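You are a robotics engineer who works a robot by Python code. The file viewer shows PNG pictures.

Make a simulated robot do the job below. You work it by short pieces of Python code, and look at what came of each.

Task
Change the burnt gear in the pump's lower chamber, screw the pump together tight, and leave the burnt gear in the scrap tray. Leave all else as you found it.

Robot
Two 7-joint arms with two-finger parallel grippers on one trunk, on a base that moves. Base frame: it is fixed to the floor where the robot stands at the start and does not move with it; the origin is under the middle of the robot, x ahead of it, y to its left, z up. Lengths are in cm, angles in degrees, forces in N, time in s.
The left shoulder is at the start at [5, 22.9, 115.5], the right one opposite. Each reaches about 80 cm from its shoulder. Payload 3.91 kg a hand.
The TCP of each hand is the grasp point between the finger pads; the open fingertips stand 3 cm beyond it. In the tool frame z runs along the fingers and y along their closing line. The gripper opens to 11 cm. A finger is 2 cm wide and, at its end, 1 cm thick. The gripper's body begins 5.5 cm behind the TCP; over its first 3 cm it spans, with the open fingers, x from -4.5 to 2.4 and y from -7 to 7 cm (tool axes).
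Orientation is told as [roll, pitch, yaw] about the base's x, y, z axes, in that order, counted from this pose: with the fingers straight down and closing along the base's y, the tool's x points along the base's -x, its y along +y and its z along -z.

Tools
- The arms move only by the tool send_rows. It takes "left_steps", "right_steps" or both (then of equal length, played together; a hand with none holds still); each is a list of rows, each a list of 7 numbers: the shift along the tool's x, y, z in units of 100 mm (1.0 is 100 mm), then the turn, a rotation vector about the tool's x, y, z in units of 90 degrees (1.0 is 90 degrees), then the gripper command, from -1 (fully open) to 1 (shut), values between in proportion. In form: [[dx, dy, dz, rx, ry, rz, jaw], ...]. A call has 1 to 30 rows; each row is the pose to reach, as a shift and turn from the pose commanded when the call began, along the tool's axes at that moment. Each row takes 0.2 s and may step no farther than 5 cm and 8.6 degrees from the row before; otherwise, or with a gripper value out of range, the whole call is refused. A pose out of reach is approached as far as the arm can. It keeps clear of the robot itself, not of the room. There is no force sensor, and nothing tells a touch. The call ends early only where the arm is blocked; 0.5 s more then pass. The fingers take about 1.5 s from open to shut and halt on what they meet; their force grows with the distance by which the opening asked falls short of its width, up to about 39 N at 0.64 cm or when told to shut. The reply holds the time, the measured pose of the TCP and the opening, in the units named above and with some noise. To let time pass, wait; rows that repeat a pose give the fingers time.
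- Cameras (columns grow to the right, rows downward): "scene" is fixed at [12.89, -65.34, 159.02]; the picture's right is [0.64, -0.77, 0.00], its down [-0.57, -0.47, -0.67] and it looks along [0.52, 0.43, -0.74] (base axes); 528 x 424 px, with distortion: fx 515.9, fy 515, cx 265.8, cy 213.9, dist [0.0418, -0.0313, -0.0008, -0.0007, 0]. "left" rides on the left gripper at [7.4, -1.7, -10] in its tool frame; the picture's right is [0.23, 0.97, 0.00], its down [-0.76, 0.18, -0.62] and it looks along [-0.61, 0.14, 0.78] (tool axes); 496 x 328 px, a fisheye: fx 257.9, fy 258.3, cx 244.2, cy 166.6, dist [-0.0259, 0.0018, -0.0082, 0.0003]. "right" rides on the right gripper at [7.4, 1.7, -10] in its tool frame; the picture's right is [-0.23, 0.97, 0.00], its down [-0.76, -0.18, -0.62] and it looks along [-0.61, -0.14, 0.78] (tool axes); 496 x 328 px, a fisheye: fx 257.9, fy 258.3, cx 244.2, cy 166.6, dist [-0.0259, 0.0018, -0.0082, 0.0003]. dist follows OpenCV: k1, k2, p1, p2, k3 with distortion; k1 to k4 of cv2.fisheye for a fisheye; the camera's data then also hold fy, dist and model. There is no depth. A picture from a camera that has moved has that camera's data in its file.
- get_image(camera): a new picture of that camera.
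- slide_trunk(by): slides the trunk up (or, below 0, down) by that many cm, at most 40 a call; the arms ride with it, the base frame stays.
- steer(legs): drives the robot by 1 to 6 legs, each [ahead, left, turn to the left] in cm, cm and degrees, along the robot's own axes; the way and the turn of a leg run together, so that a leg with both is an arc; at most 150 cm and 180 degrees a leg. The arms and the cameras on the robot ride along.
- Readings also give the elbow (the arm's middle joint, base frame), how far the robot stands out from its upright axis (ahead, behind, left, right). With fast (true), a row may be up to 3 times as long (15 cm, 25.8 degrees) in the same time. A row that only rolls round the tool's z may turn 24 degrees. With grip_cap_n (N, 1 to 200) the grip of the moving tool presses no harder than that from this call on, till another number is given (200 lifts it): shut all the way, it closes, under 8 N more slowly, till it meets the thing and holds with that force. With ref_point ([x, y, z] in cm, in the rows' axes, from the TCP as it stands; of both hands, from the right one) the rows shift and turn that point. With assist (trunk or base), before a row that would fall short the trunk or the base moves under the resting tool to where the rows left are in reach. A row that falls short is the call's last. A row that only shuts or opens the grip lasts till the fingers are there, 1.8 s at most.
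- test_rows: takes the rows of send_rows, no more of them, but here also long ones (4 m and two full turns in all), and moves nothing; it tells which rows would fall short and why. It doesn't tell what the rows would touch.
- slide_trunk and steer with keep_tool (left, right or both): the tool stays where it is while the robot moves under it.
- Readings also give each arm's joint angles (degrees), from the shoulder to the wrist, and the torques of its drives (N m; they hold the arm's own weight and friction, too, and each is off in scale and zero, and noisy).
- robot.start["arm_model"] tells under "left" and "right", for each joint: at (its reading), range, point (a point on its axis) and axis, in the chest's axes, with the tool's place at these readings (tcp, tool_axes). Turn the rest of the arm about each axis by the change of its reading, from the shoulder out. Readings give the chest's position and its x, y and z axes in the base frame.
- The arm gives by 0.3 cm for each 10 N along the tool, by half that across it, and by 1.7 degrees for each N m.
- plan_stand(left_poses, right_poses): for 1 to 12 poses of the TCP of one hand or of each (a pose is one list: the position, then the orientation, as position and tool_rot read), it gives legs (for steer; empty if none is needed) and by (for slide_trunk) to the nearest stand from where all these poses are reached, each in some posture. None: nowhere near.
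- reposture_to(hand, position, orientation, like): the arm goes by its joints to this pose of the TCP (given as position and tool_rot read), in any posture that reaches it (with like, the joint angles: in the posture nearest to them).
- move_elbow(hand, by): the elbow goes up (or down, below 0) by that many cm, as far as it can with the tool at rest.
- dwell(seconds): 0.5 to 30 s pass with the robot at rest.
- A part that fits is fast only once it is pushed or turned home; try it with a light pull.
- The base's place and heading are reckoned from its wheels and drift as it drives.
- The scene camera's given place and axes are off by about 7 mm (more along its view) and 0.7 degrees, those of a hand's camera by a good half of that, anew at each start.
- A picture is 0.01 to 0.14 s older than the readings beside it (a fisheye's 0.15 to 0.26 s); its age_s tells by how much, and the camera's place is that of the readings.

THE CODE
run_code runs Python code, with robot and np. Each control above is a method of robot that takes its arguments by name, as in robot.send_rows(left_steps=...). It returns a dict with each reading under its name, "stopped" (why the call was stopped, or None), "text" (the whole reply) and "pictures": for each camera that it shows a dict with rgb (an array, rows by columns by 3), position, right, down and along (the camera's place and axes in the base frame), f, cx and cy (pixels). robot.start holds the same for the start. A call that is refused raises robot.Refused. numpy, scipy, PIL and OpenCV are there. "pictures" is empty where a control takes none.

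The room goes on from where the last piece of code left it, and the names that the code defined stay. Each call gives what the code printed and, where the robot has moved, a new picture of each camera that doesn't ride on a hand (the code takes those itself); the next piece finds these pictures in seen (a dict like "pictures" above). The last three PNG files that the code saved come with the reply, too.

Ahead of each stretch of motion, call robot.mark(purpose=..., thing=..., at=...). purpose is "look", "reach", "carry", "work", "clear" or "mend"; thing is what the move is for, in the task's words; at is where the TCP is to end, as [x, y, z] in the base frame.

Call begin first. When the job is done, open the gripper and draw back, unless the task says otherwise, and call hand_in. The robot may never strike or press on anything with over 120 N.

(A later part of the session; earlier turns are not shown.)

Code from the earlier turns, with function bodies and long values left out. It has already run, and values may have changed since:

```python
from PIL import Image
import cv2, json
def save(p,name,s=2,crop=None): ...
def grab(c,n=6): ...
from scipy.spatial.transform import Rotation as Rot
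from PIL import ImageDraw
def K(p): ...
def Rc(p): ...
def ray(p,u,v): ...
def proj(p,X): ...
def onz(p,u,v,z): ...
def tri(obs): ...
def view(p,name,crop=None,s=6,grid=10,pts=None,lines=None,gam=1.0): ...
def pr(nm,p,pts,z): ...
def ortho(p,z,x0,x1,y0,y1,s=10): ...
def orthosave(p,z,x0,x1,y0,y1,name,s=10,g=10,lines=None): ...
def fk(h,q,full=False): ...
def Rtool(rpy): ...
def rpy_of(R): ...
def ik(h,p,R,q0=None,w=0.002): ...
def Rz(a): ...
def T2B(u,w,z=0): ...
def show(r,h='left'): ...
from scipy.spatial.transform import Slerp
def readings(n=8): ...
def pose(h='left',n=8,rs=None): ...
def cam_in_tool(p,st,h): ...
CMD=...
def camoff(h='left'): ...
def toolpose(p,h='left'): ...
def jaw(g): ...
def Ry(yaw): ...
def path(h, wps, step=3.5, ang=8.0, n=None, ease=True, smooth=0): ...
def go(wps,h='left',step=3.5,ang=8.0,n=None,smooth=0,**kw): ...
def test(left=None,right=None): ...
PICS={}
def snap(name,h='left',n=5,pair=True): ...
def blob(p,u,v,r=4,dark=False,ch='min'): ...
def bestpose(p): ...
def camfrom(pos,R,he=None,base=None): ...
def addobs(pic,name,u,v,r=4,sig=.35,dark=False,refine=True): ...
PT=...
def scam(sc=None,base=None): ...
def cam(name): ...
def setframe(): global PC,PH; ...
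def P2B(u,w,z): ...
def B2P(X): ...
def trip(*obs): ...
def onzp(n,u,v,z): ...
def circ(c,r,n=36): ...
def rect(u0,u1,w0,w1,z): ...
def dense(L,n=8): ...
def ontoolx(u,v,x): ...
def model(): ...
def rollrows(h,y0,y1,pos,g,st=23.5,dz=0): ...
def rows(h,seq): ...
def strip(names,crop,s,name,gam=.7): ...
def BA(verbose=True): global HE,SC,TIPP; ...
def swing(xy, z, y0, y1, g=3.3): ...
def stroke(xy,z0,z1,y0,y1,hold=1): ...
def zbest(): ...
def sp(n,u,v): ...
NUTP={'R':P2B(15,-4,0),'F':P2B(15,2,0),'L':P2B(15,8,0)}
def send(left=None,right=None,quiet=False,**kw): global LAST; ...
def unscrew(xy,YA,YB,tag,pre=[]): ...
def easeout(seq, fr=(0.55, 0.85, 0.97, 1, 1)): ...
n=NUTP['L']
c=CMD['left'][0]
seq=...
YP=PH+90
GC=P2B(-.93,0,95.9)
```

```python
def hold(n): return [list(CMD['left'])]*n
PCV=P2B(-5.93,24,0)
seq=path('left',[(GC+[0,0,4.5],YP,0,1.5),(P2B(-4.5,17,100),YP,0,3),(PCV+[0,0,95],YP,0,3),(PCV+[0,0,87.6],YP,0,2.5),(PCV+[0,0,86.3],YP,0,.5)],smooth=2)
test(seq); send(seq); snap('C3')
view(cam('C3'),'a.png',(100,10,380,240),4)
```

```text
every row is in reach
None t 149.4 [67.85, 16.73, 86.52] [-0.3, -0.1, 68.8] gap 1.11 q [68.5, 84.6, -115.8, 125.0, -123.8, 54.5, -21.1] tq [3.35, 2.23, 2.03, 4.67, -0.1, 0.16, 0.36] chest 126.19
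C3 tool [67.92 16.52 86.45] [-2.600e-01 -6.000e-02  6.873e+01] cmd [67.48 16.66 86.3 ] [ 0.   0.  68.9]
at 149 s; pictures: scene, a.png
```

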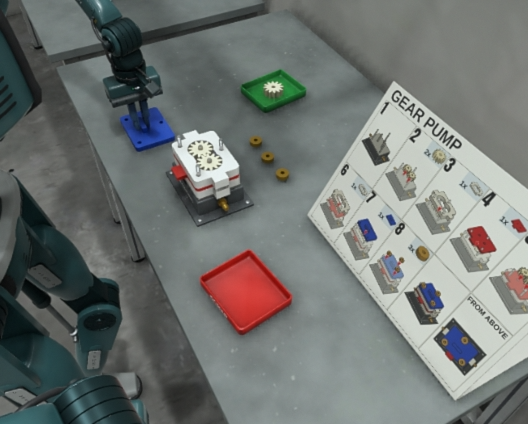

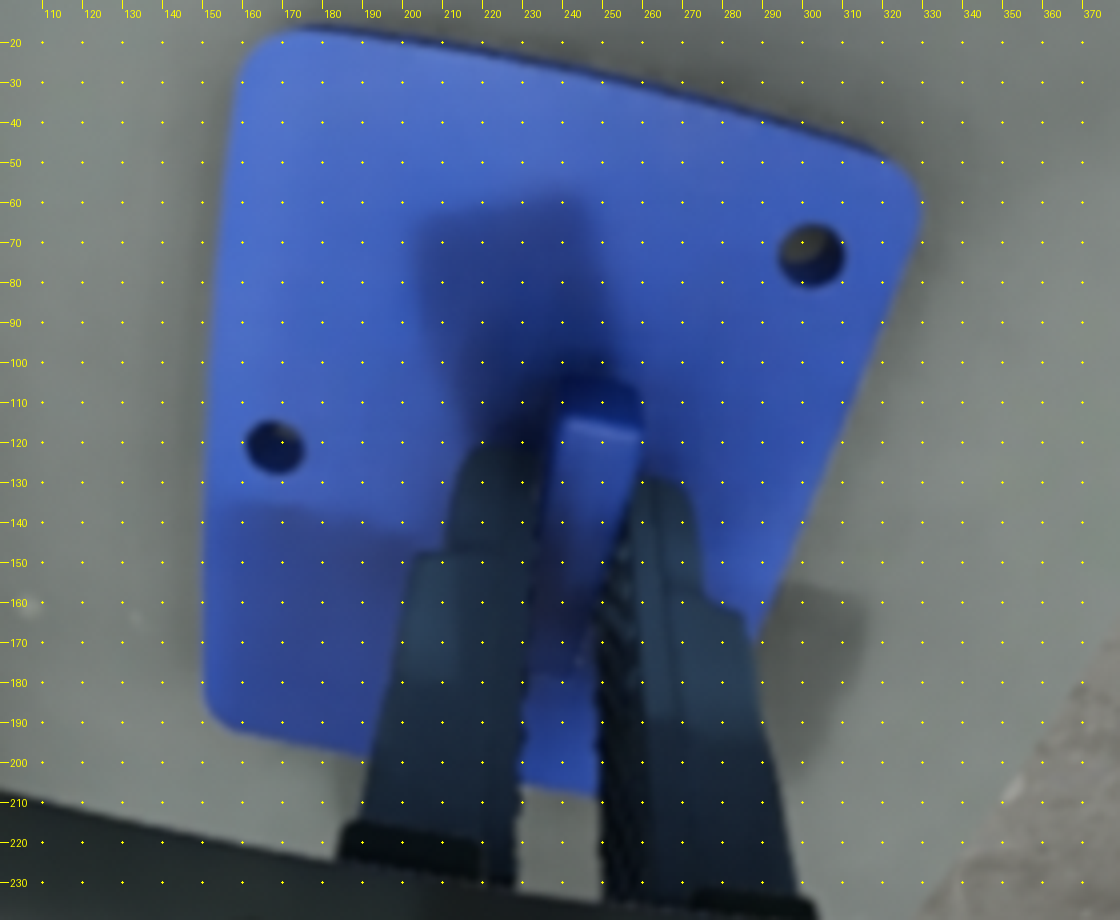

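```python
robot.mark(purpose='reach',thing='upper housing',at=list(P2B(0,0,93.1)))
send([[CMD['left'][0],Ry(YP),2.6]]); snap('C4')
seq=path('left',[(PCV+[0,0,88.8],YP,2.8,2.5),(PCV+[0,0,96],YP,5),(P2B(-3,14,100.5),YP,9),(P2B(0,0,100),YP,11),(P2B(0,0,98.5),YP,11,1.5)],smooth=2)
send(easeout(seq)); snap('H0')
view(cam('C4'),'a.png',(100,10,380,240),4); view(cam('H0'),'b.png',(120,0,360,220),6,pts=[PT[k] for k in PT])
```

```text
None t 150.2 [67.68, 16.62, 86.31] [-0.3, -0.1, 68.8] gap 2.61 q [68.3, 84.4, -115.9, 124.8, -124.1, 54.3, -20.9] tq [3.44, 3.8, 2.74, 5.12, 0.06, 0.14, 0.22] chest 126.17
C4 tool [67.86 16.51 86.24] [-2.500e-01 -3.000e-02  6.876e+01] cmd [67.48 16.66 86.3 ] [ 0.   0.  68.9]
None t 153.5 [64.41, -7.83, 98.61] [-0.4, 0.0, 68.4] gap 10.97 q [86.3, 43.1, -102.8, 118.8, -100.3, 78.0, 3.6] tq [8.28, 0.36, 4.22, 3.35, 0.02, 0.09, 0.18] chest 125.99
H0 tool [64.38 -7.84 98.57] [-4.000e-01  2.000e-02  6.853e+01] cmd [64.37 -7.87 98.5 ] [ 0.   0.  68.9]
at 154 s; pictures: scene, a.png, b.png
```

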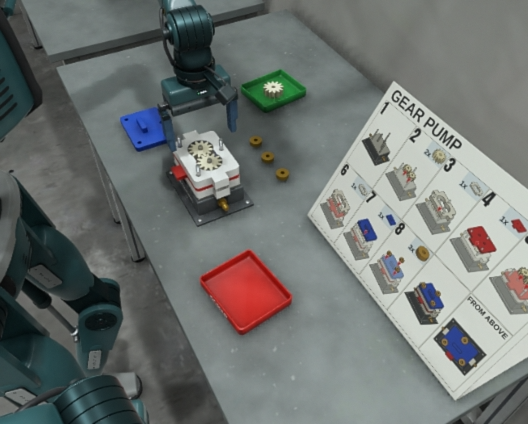

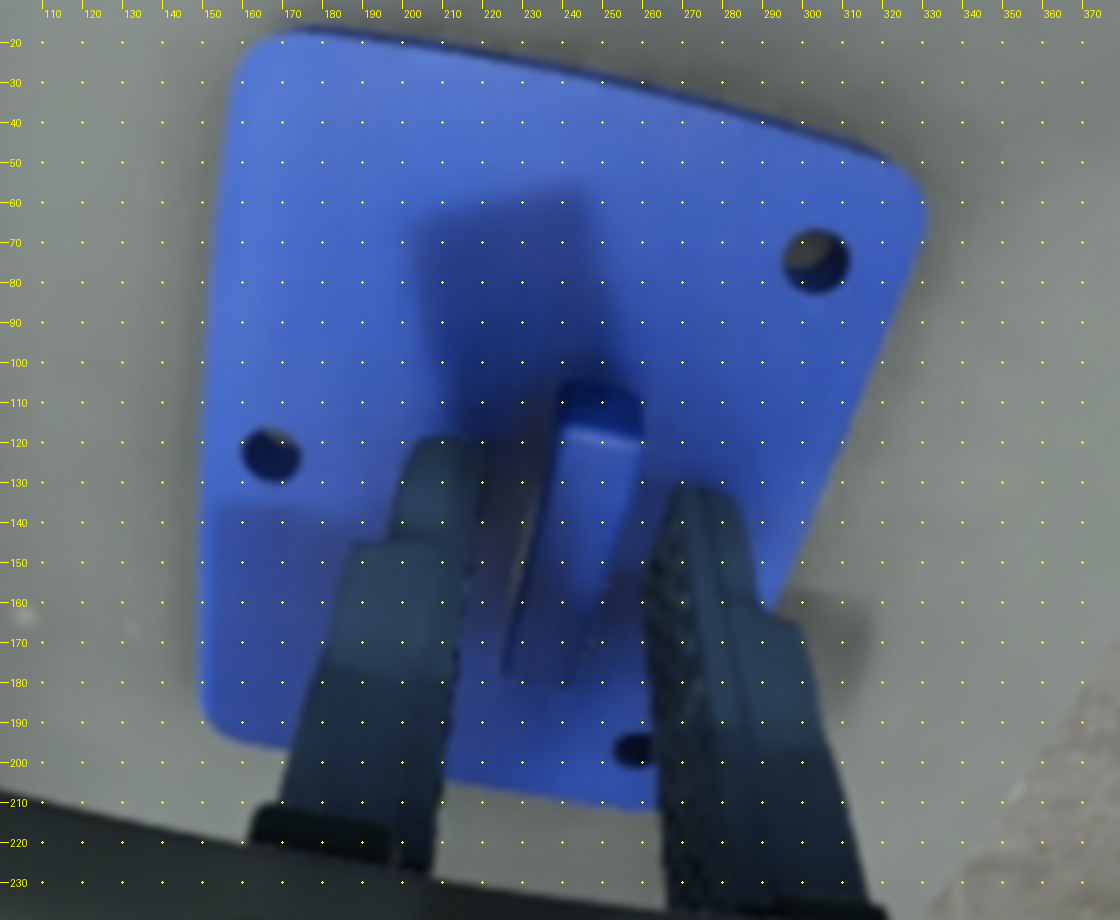

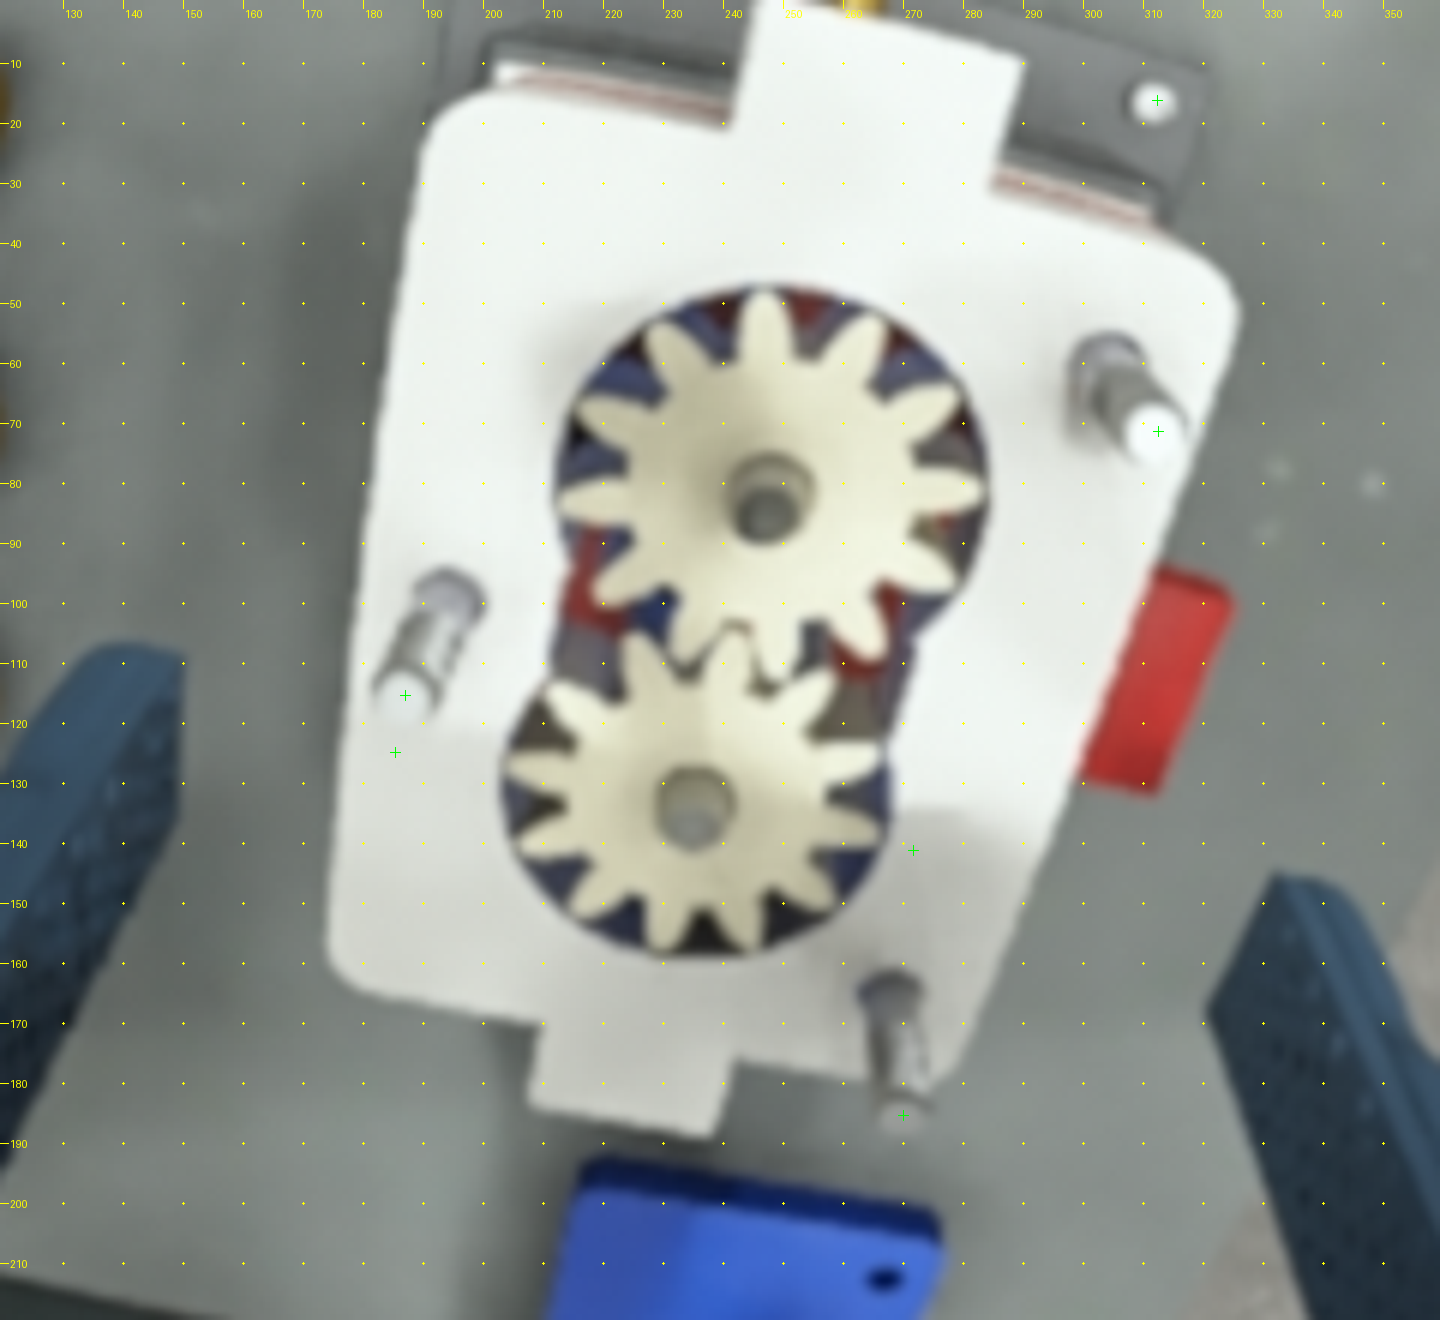

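```python
def orthoP(c,z,u0,u1,w0,w1,s):
    us=u1-(np.arange(int((u1-u0)*s))+.5)/s; ws=w1-(np.arange(int((w1-w0)*s))+.5)/s
    U,W=np.meshgrid(us,ws,indexing='ij'); X=np.stack([U.ravel(),W.ravel(),np.full(U.size,z)],1)@Rz(PH).T+PC
    uv=proj(c,X).astype(np.float32)
    return cv2.remap(c['rgb'],uv[:,0].reshape(U.shape),uv[:,1].reshape(U.shape),cv2.INTER_CUBIC)
def oview(c,z,name,u0=-7,u1=6,w0=-8.5,w1=8.5,s=80,g=1,lines=None,gam=1):
    if isinstance(c,str): c=cam(c)
    a=orthoP(c,z,u0,u1,w0,w1,s); a=(255*(a/255.)**gam).astype(np.uint8); im=Image.fromarray(a); d=ImageDraw.Draw(im)
    for u in np.arange(np.ceil(u0/g)*g,u1,g):
        d.text((2,(u1-u)*s-5),'%g'%u,fill=(255,0,255))
        for w in np.arange(np.ceil(w0/g)*g,w1,g):
            x,y=(w1-w)*s,(u1-u)*s; d.ellipse([x-1.5,y-1.5,x+1.5,y+1.5],fill=(255,0,255))
    for w in np.arange(np.ceil(w0/g)*g,w1,g): d.text(((w1-w)*s-4,2),'%g'%w,fill=(255,0,255))
    if lines is not None:
        for L in lines: d.line([((w1-q[1])*s,(u1-q[0])*s) for q in L],fill=(0,160,255))
    im.save(name)
addobs('H0','R',312,71.7,refine=False); addobs('H0','F',186.7,115.7,refine=False,sig=.5); addobs('H0','L',270,185.3,refine=False,sig=.5); addobs('H0','s1',311.7,16.5,5)
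BA(False); YP=PH+90
oview('H0',91.45,'a.png'); PICS['S3']=grab('scene'); view(cam('S3'),'b.png',(160,115,260,230),10)
```

```text
cost 22.675491758853276 HE [ 0.59  0.06  0.2  -0.07 -0.15 -0.05] [0.05 0.03 0.08 0.11 0.1  0.1 ] SC [ 1.67  0.03 -0.41  0.52  0.08  0.79] tip [0.94 2.99 0.09]
[64.37 -7.87  0.  ] -21.08
F [67.72 -9.09 93.94] [0.03 0.02 0.08] [3.570e+00 6.000e-02 9.394e+01]
R [ 59.73 -10.95  93.95] [0.02 0.02 0.08] [-3.23 -4.55 93.95]
L [63.04 -2.36 93.91] [0.03 0.04 0.08] [-3.23  4.66 93.91]
s1 [ 56.8  -13.09  82.57] [0.03 0.03 0.11] [-5.18 -7.6  82.57]
s2 [62.27  1.09 82.57] [0.05 0.06 0.14] [-5.18  7.6  82.57]
s3 [ 66.48 -16.82  82.62] [0.05 0.04 0.12] [ 5.18 -7.6  82.62]
G [98.82  3.55 84.06] [0.3  0.15 0.25] [28.03 23.04 84.06]
s4 [71.97 -2.61 82.53] [0.05 0.04 0.13] [ 5.2   7.63 82.53]
nR [ 77.1  -17.12  83.42] [0.04 0.03 0.09] [15.2  -4.06 83.42]
nF [ 79.04 -11.37  83.42] [0.04 0.03 0.09] [14.94  2.   83.42]
nL [81.33 -5.87 83.42] [0.05 0.04 0.1 ] [15.1   7.96 83.42]
at 154 s; pictures: a.png, b.png
```

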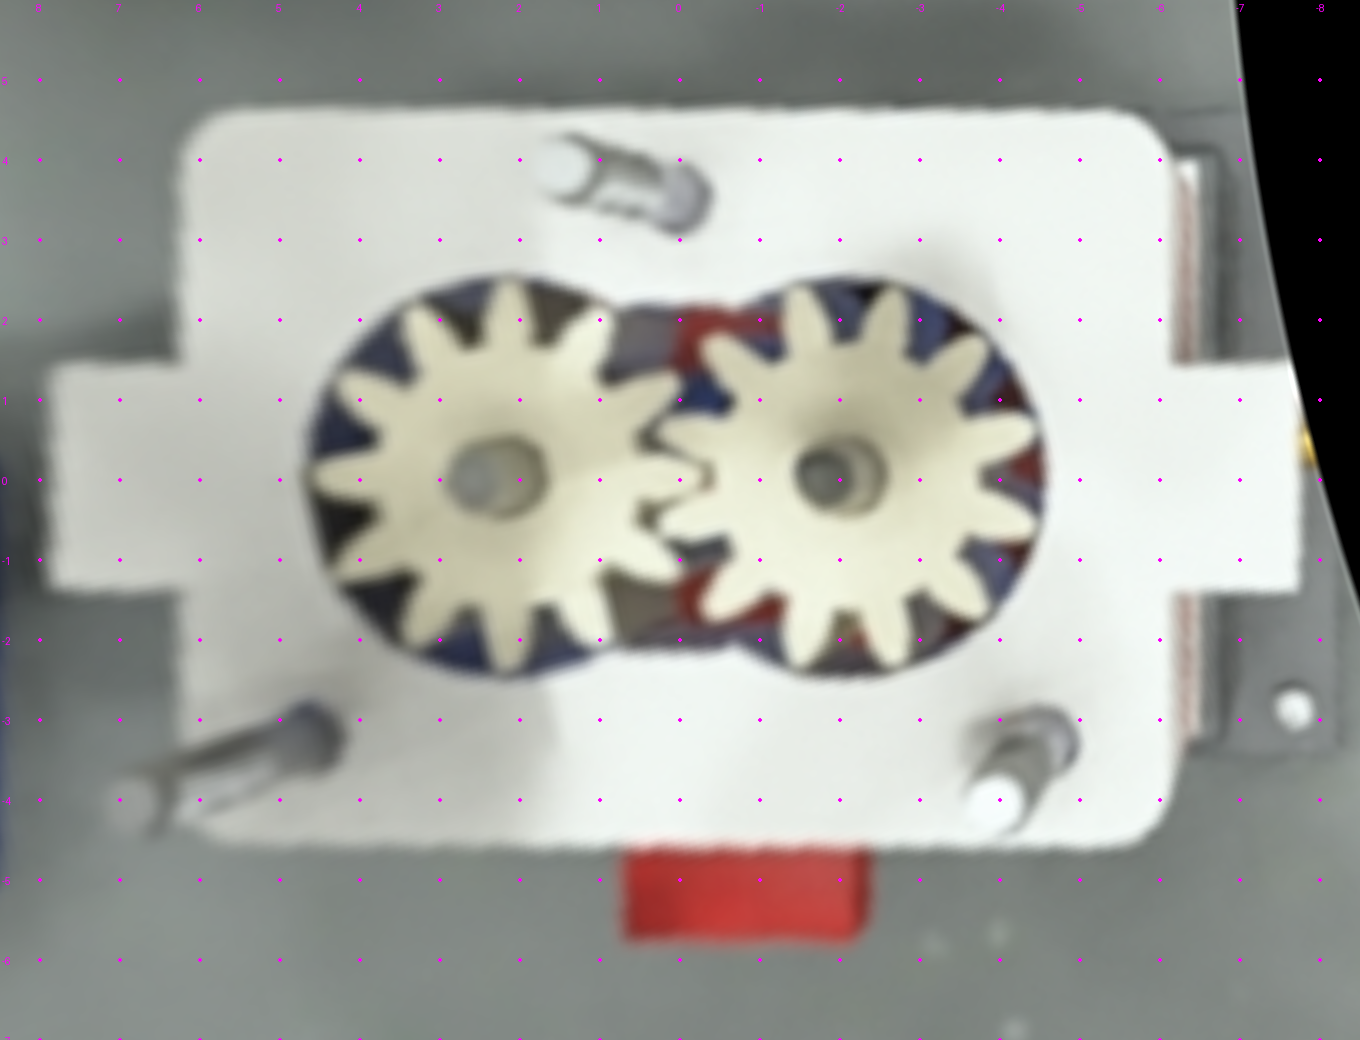

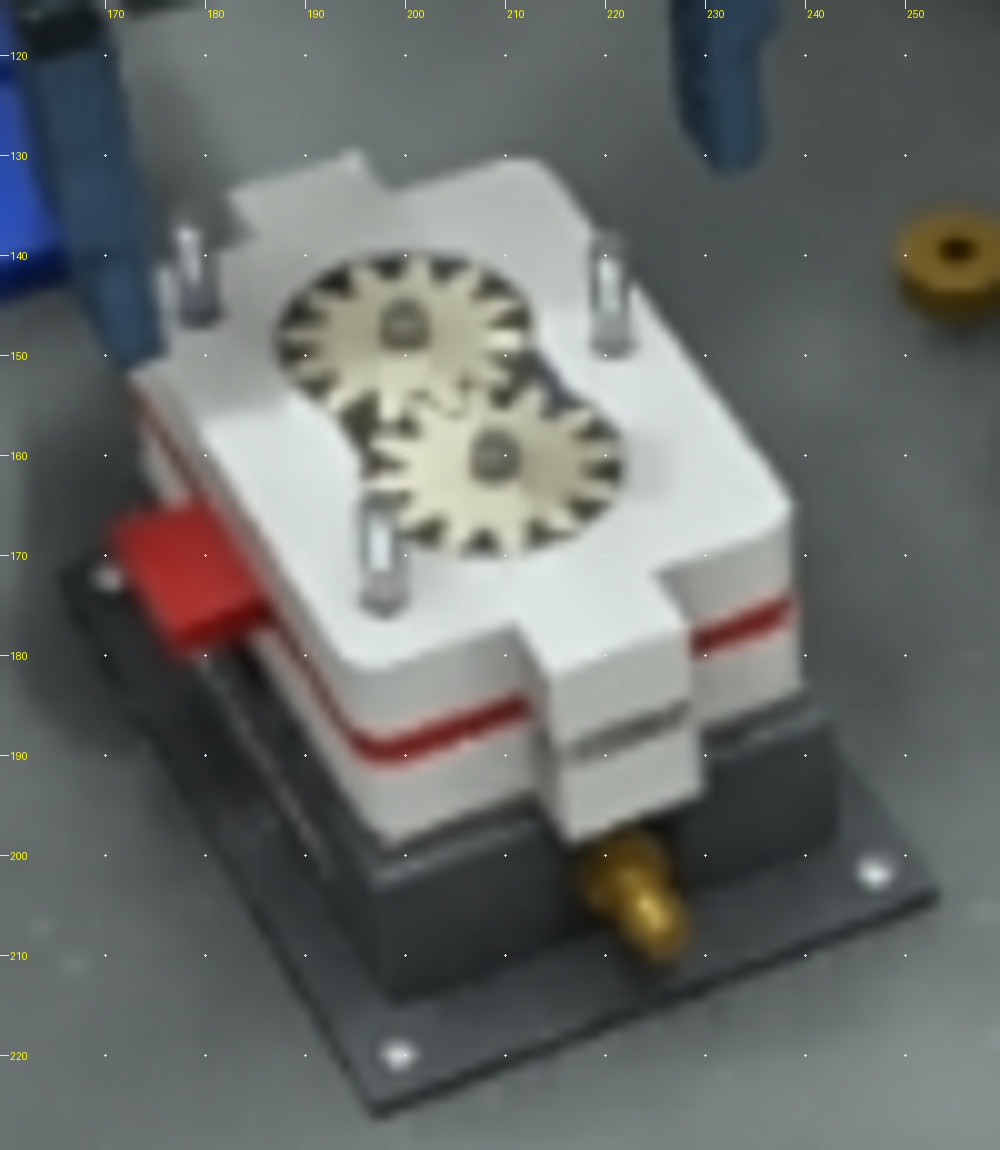

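```python
GH=P2B(0,0,93.1)
go([(GH+[0,0,1.5],YP,11,2),(GH,YP,10.6,.75)],quiet=True)
send([[GH,Ry(YP),0]]); snap('H1')
robot.mark(purpose='carry',thing='upper housing',at=list(P2B(9,24,85.6)))
send(easeout(path('left',[(GH+[0,0,1.2],YP,0,.6),(GH+[0,0,5.2],YP,0,1)]),(.7,.95,1,1))); snap('H2'); PICS['S4']=grab('scene')
view(cam('H1'),'a.png',(100,0,380,240),4); view(cam('H2'),'b.png',(100,0,380,240),4,pts=[PT[k] for k in 'RLF']); view(cam('S4'),'c.png',(155,90,275,230),8)
```

```text
None t 156.0 [64.38, -7.72, 93.08] [-0.3, -0.1, 68.4] gap 9.12 q [80.0, 41.4, -105.9, 114.7, -107.2, 73.2, 3.4] tq [8.05, 0.56, 4.01, 3.66, -0.12, 0.0, 0.26] chest 125.99
H1 tool [64.39 -7.71 93.  ] [-3.30e-01 -6.00e-02  6.84e+01] cmd [64.37 -7.87 93.1 ] [ 0.    0.   68.92]
None t 157.9 [64.3, -7.7, 98.47] [-0.3, -0.1, 68.4] gap 9.12 q [86.0, 43.0, -102.9, 118.7, -100.6, 77.9, 3.6] tq [8.84, 0.29, 4.53, 3.18, 0.11, 0.17, 0.2] chest 126.19
H2 tool [64.48 -7.81 98.35] [-0.37 -0.1  68.43] cmd [64.37 -7.87 98.3 ] [ 0.    0.   68.92]
at 158 s; pictures: scene, a.png, b.png, c.png
```

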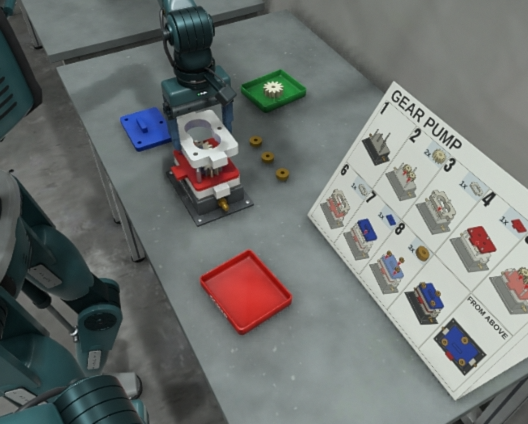

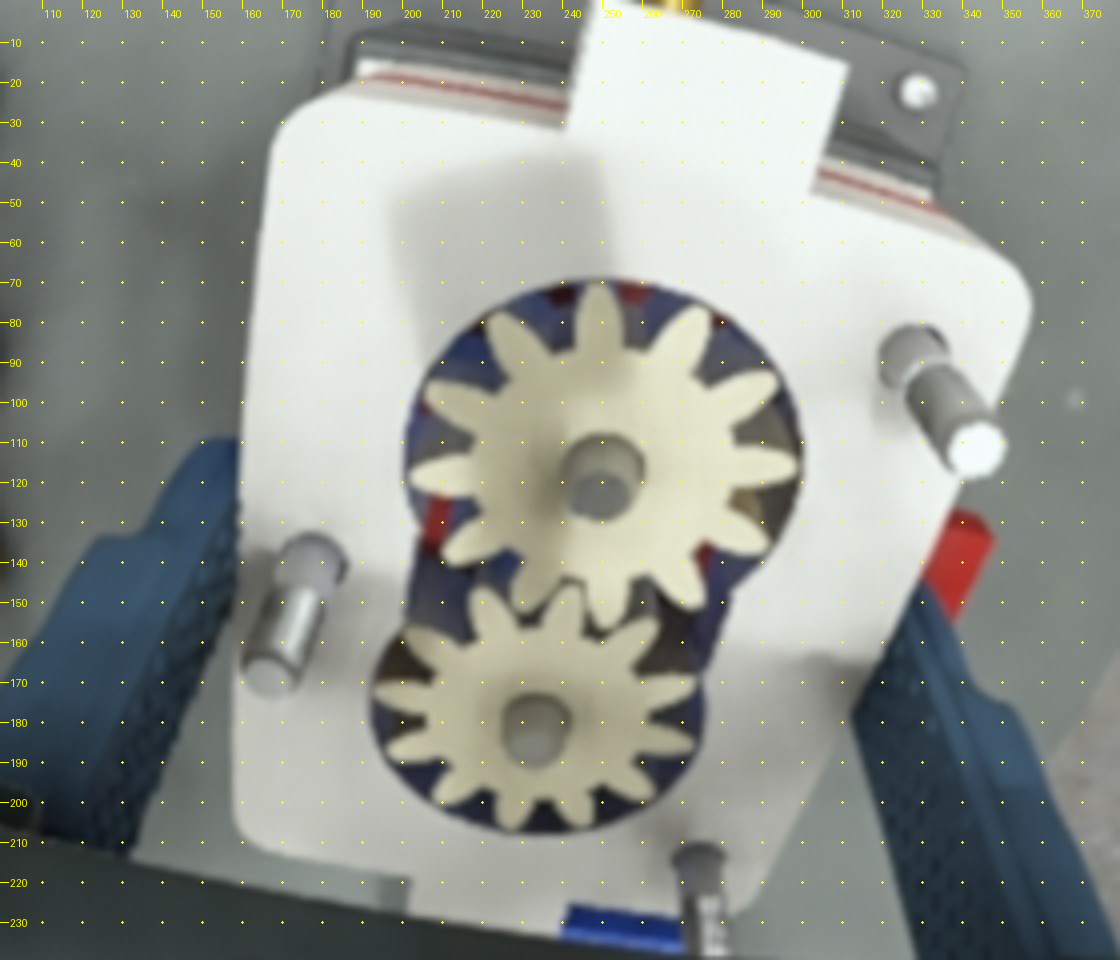

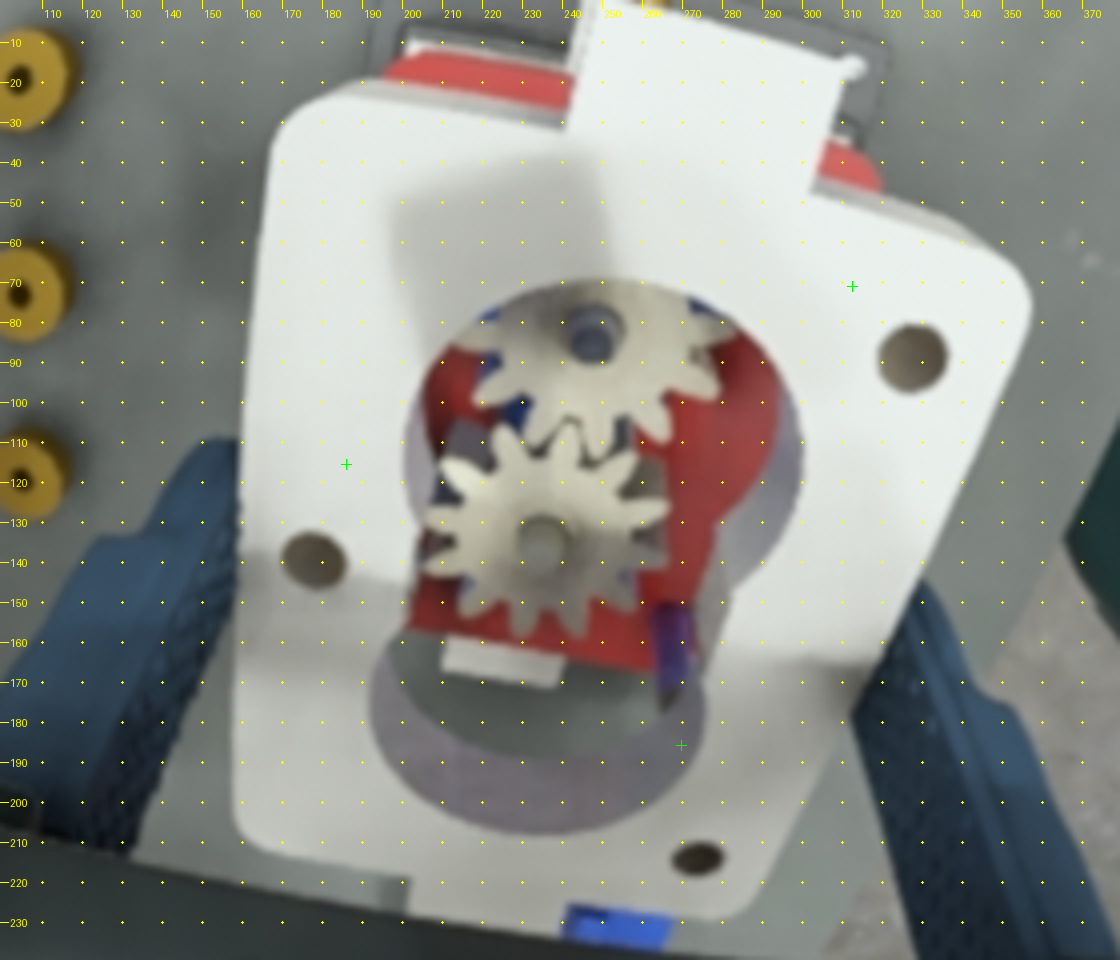

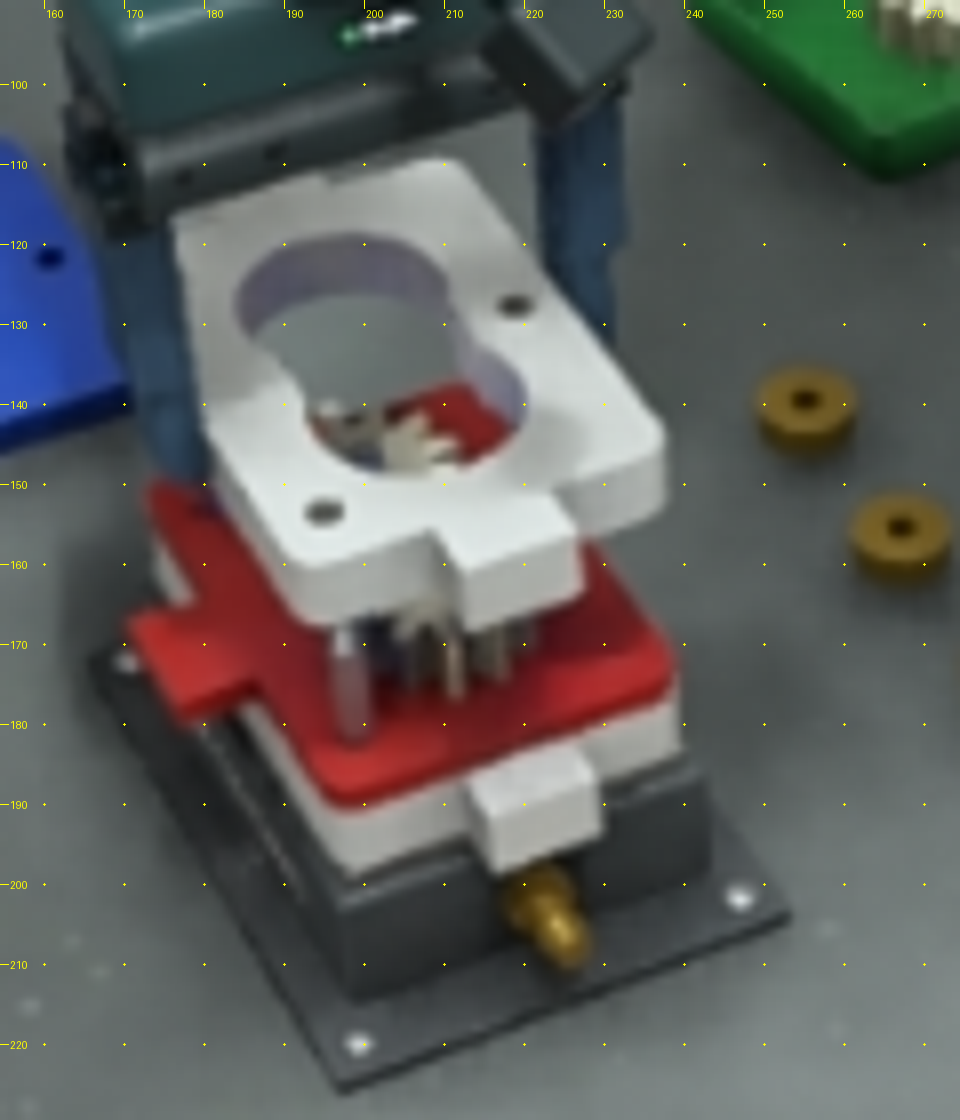

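```python
PH1=P2B(9,24,0)
seq=path('left',[(GH+[0,0,6.3],YP,0,1.2),(P2B(7,19,99.2),YP,0,3),(PH1+[0,0,94],YP,0,3),(PH1+[0,0,87.2],YP,0,2.5),(PH1+[0,0,86],YP,0,.6),(PH1+[0,0,85.45],YP,0,.28)],smooth=2)
send(seq); snap('H3')
robot.mark(purpose='reach',thing='right upper gear',at=list(P2B(0,-2.08,93)))
send([[CMD['left'][0],Ry(YP),10.8]]); snap('H4')
seq=path('left',[(PH1+[0,0,88.5],YP,10.8,2.5),(PH1+[0,0,96],YP,10),(P2B(4,12,100),YP,8),(P2B(0,-2.08,99.7),YP,6.2),(P2B(0,-2.08,98),YP,6.2,1.7)],smooth=2)
send(easeout(seq)); snap('G0')
view(cam('H4'),'a.png',(100,0,380,240),4); view(cam('G0'),'b.png',(120,10,360,220),6,pts=[PT[k] for k in PT]); oview('G0',91.4,'c.png')
```

```text
None t 161.6 [81.58, 11.28, 85.51] [0.0, -0.1, 68.4] gap 9.12 q [73.5, 68.5, -110.6, 95.1, -101.1, 55.0, -42.3] tq [6.82, 2.59, 3.53, 2.41, 0.11, 0.0, 0.22] chest 126.41
H3 tool [81.58 11.23 85.56] [-0.13 -0.1  68.46] cmd [81.4  11.29 85.45] [ 0.    0.   68.92]
None t 162.4 [81.58, 11.29, 85.5] [0.0, -0.1, 68.5] gap 10.83 q [73.5, 68.5, -110.6, 95.1, -101.1, 55.0, -42.4] tq [6.67, 2.46, 3.5, 2.35, 0.13, 0.15, 0.18] chest 126.41
H4 tool [81.58 11.25 85.55] [-0.12 -0.1  68.47] cmd [81.4  11.29 85.45] [ 0.    0.   68.92]
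None t 165.9 [63.63, -9.77, 97.99] [-0.1, -0.3, 68.5] gap 6.23 q [85.4, 38.8, -102.4, 115.6, -100.0, 78.2, 4.8] tq [8.37, 0.03, 3.94, 2.91, 0.07, 0.07, 0.25] chest 126.08
G0 tool [63.78 -9.75 98.13] [-0.12 -0.25 68.44] cmd [63.63 -9.81 98.  ] [ 0.    0.   68.92]
at 166 s; pictures: scene, a.png, b.png, c.png
```

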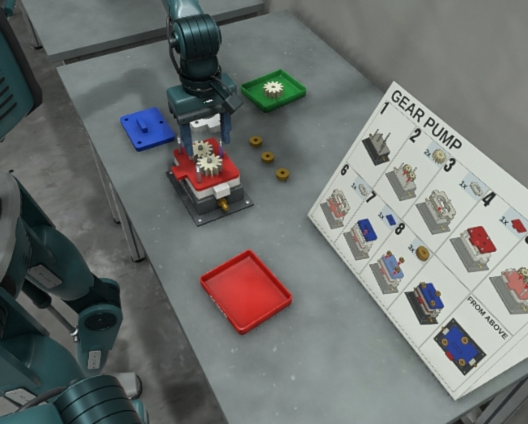

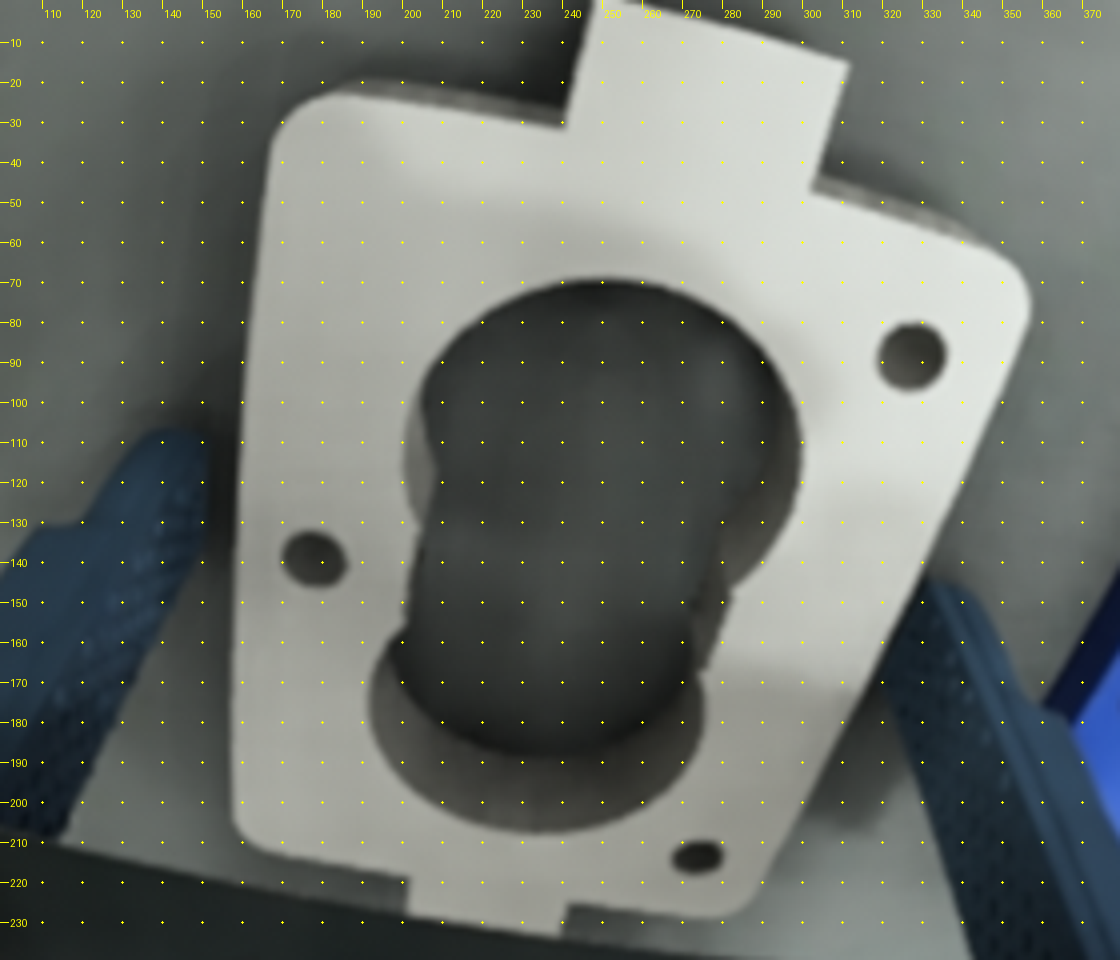

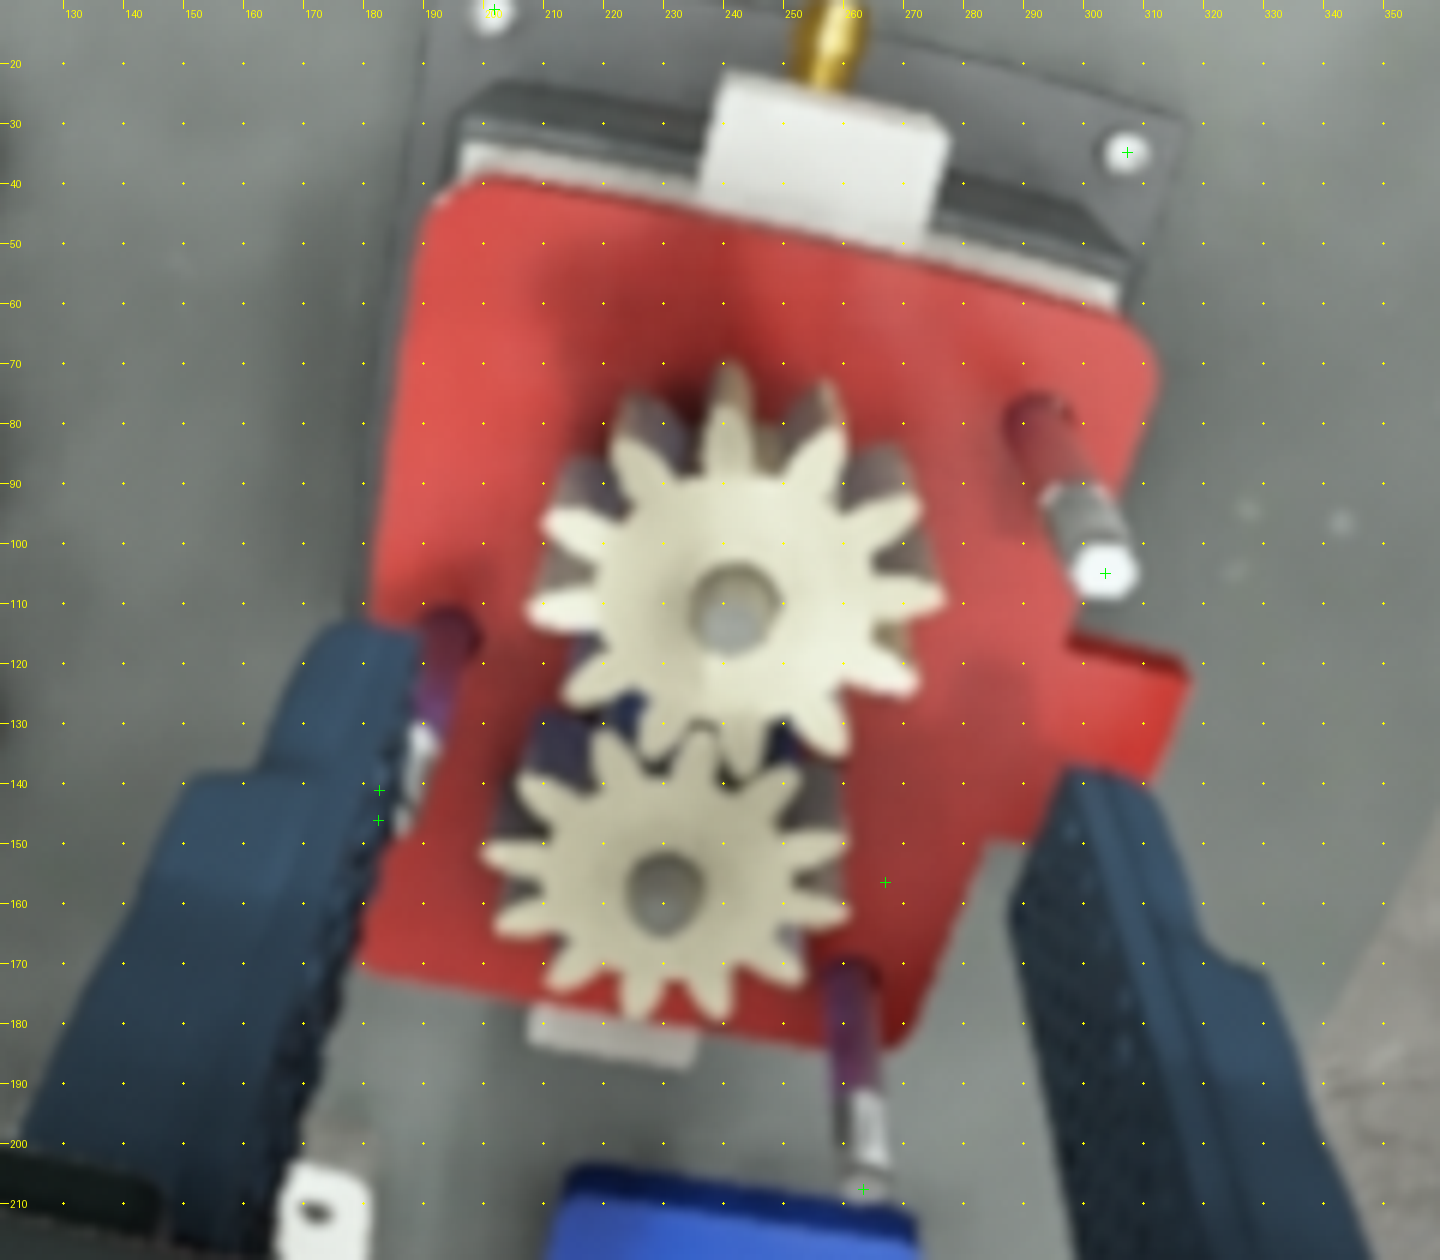

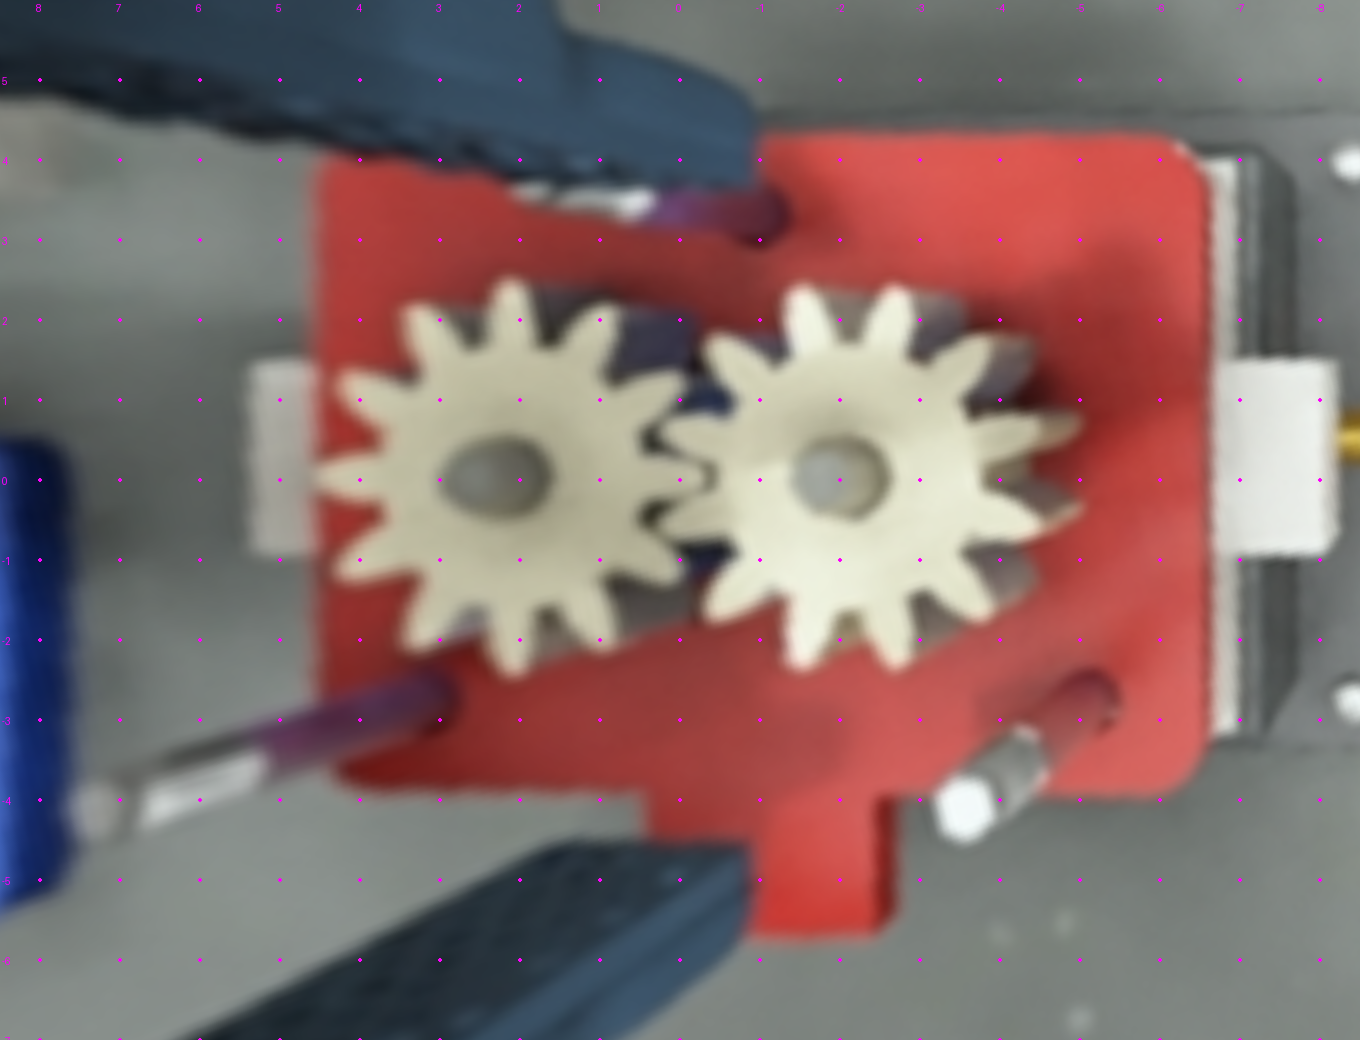

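```python
GB=P2B(0.03,-2.15,93.0); PGB=P2B(-5,36.5,0); PGA=P2B(-5,44,0)
go([(GB+[0,0,1.5],YP,6.2,2),(GB,YP,5.8,.75)],quiet=True)
send([[GB,Ry(YP),0]]); snap('G1')
robot.mark(purpose='carry',thing='right upper gear',at=list(PGB+[0,0,85.45]))
send(path('left',[(GB+[0,0,1.2],YP,0,.6),(GB+[0,0,3.2],YP,0,1)])); snap('G2')
view(cam('G1'),'a.png',(150,60,340,230),5); view(cam('G2'),'b.png',(150,60,340,230),5)
```

```text
None t 168.4 [63.65, -9.8, 93.09] [0.0, -0.3, 68.5] gap 4.65 q [81.2, 37.0, -106.6, 112.0, -105.2, 73.0, 4.9] tq [8.77, -0.46, 3.8, 3.23, 0.0, 0.21, 0.27] chest 125.9
G1 tool [63.74 -9.8  93.06] [-0.07 -0.35 68.55] cmd [63.63 -9.88 93.  ] [ 0.    0.   68.92]
None t 169.6 [63.59, -9.85, 96.3] [0.0, -0.4, 68.6] gap 4.65 q [84.3, 38.0, -104.2, 114.6, -101.6, 76.3, 5.1] tq [9.15, -1.02, 4.33, 3.04, 0.06, 0.29, 0.27] chest 125.9
G2 tool [63.6  -9.87 96.2 ] [ 2.000e-02 -3.100e-01  6.864e+01] cmd [63.63 -9.88 96.2 ] [ 0.    0.   68.92]
at 170 s; pictures: scene, a.png, b.png
```

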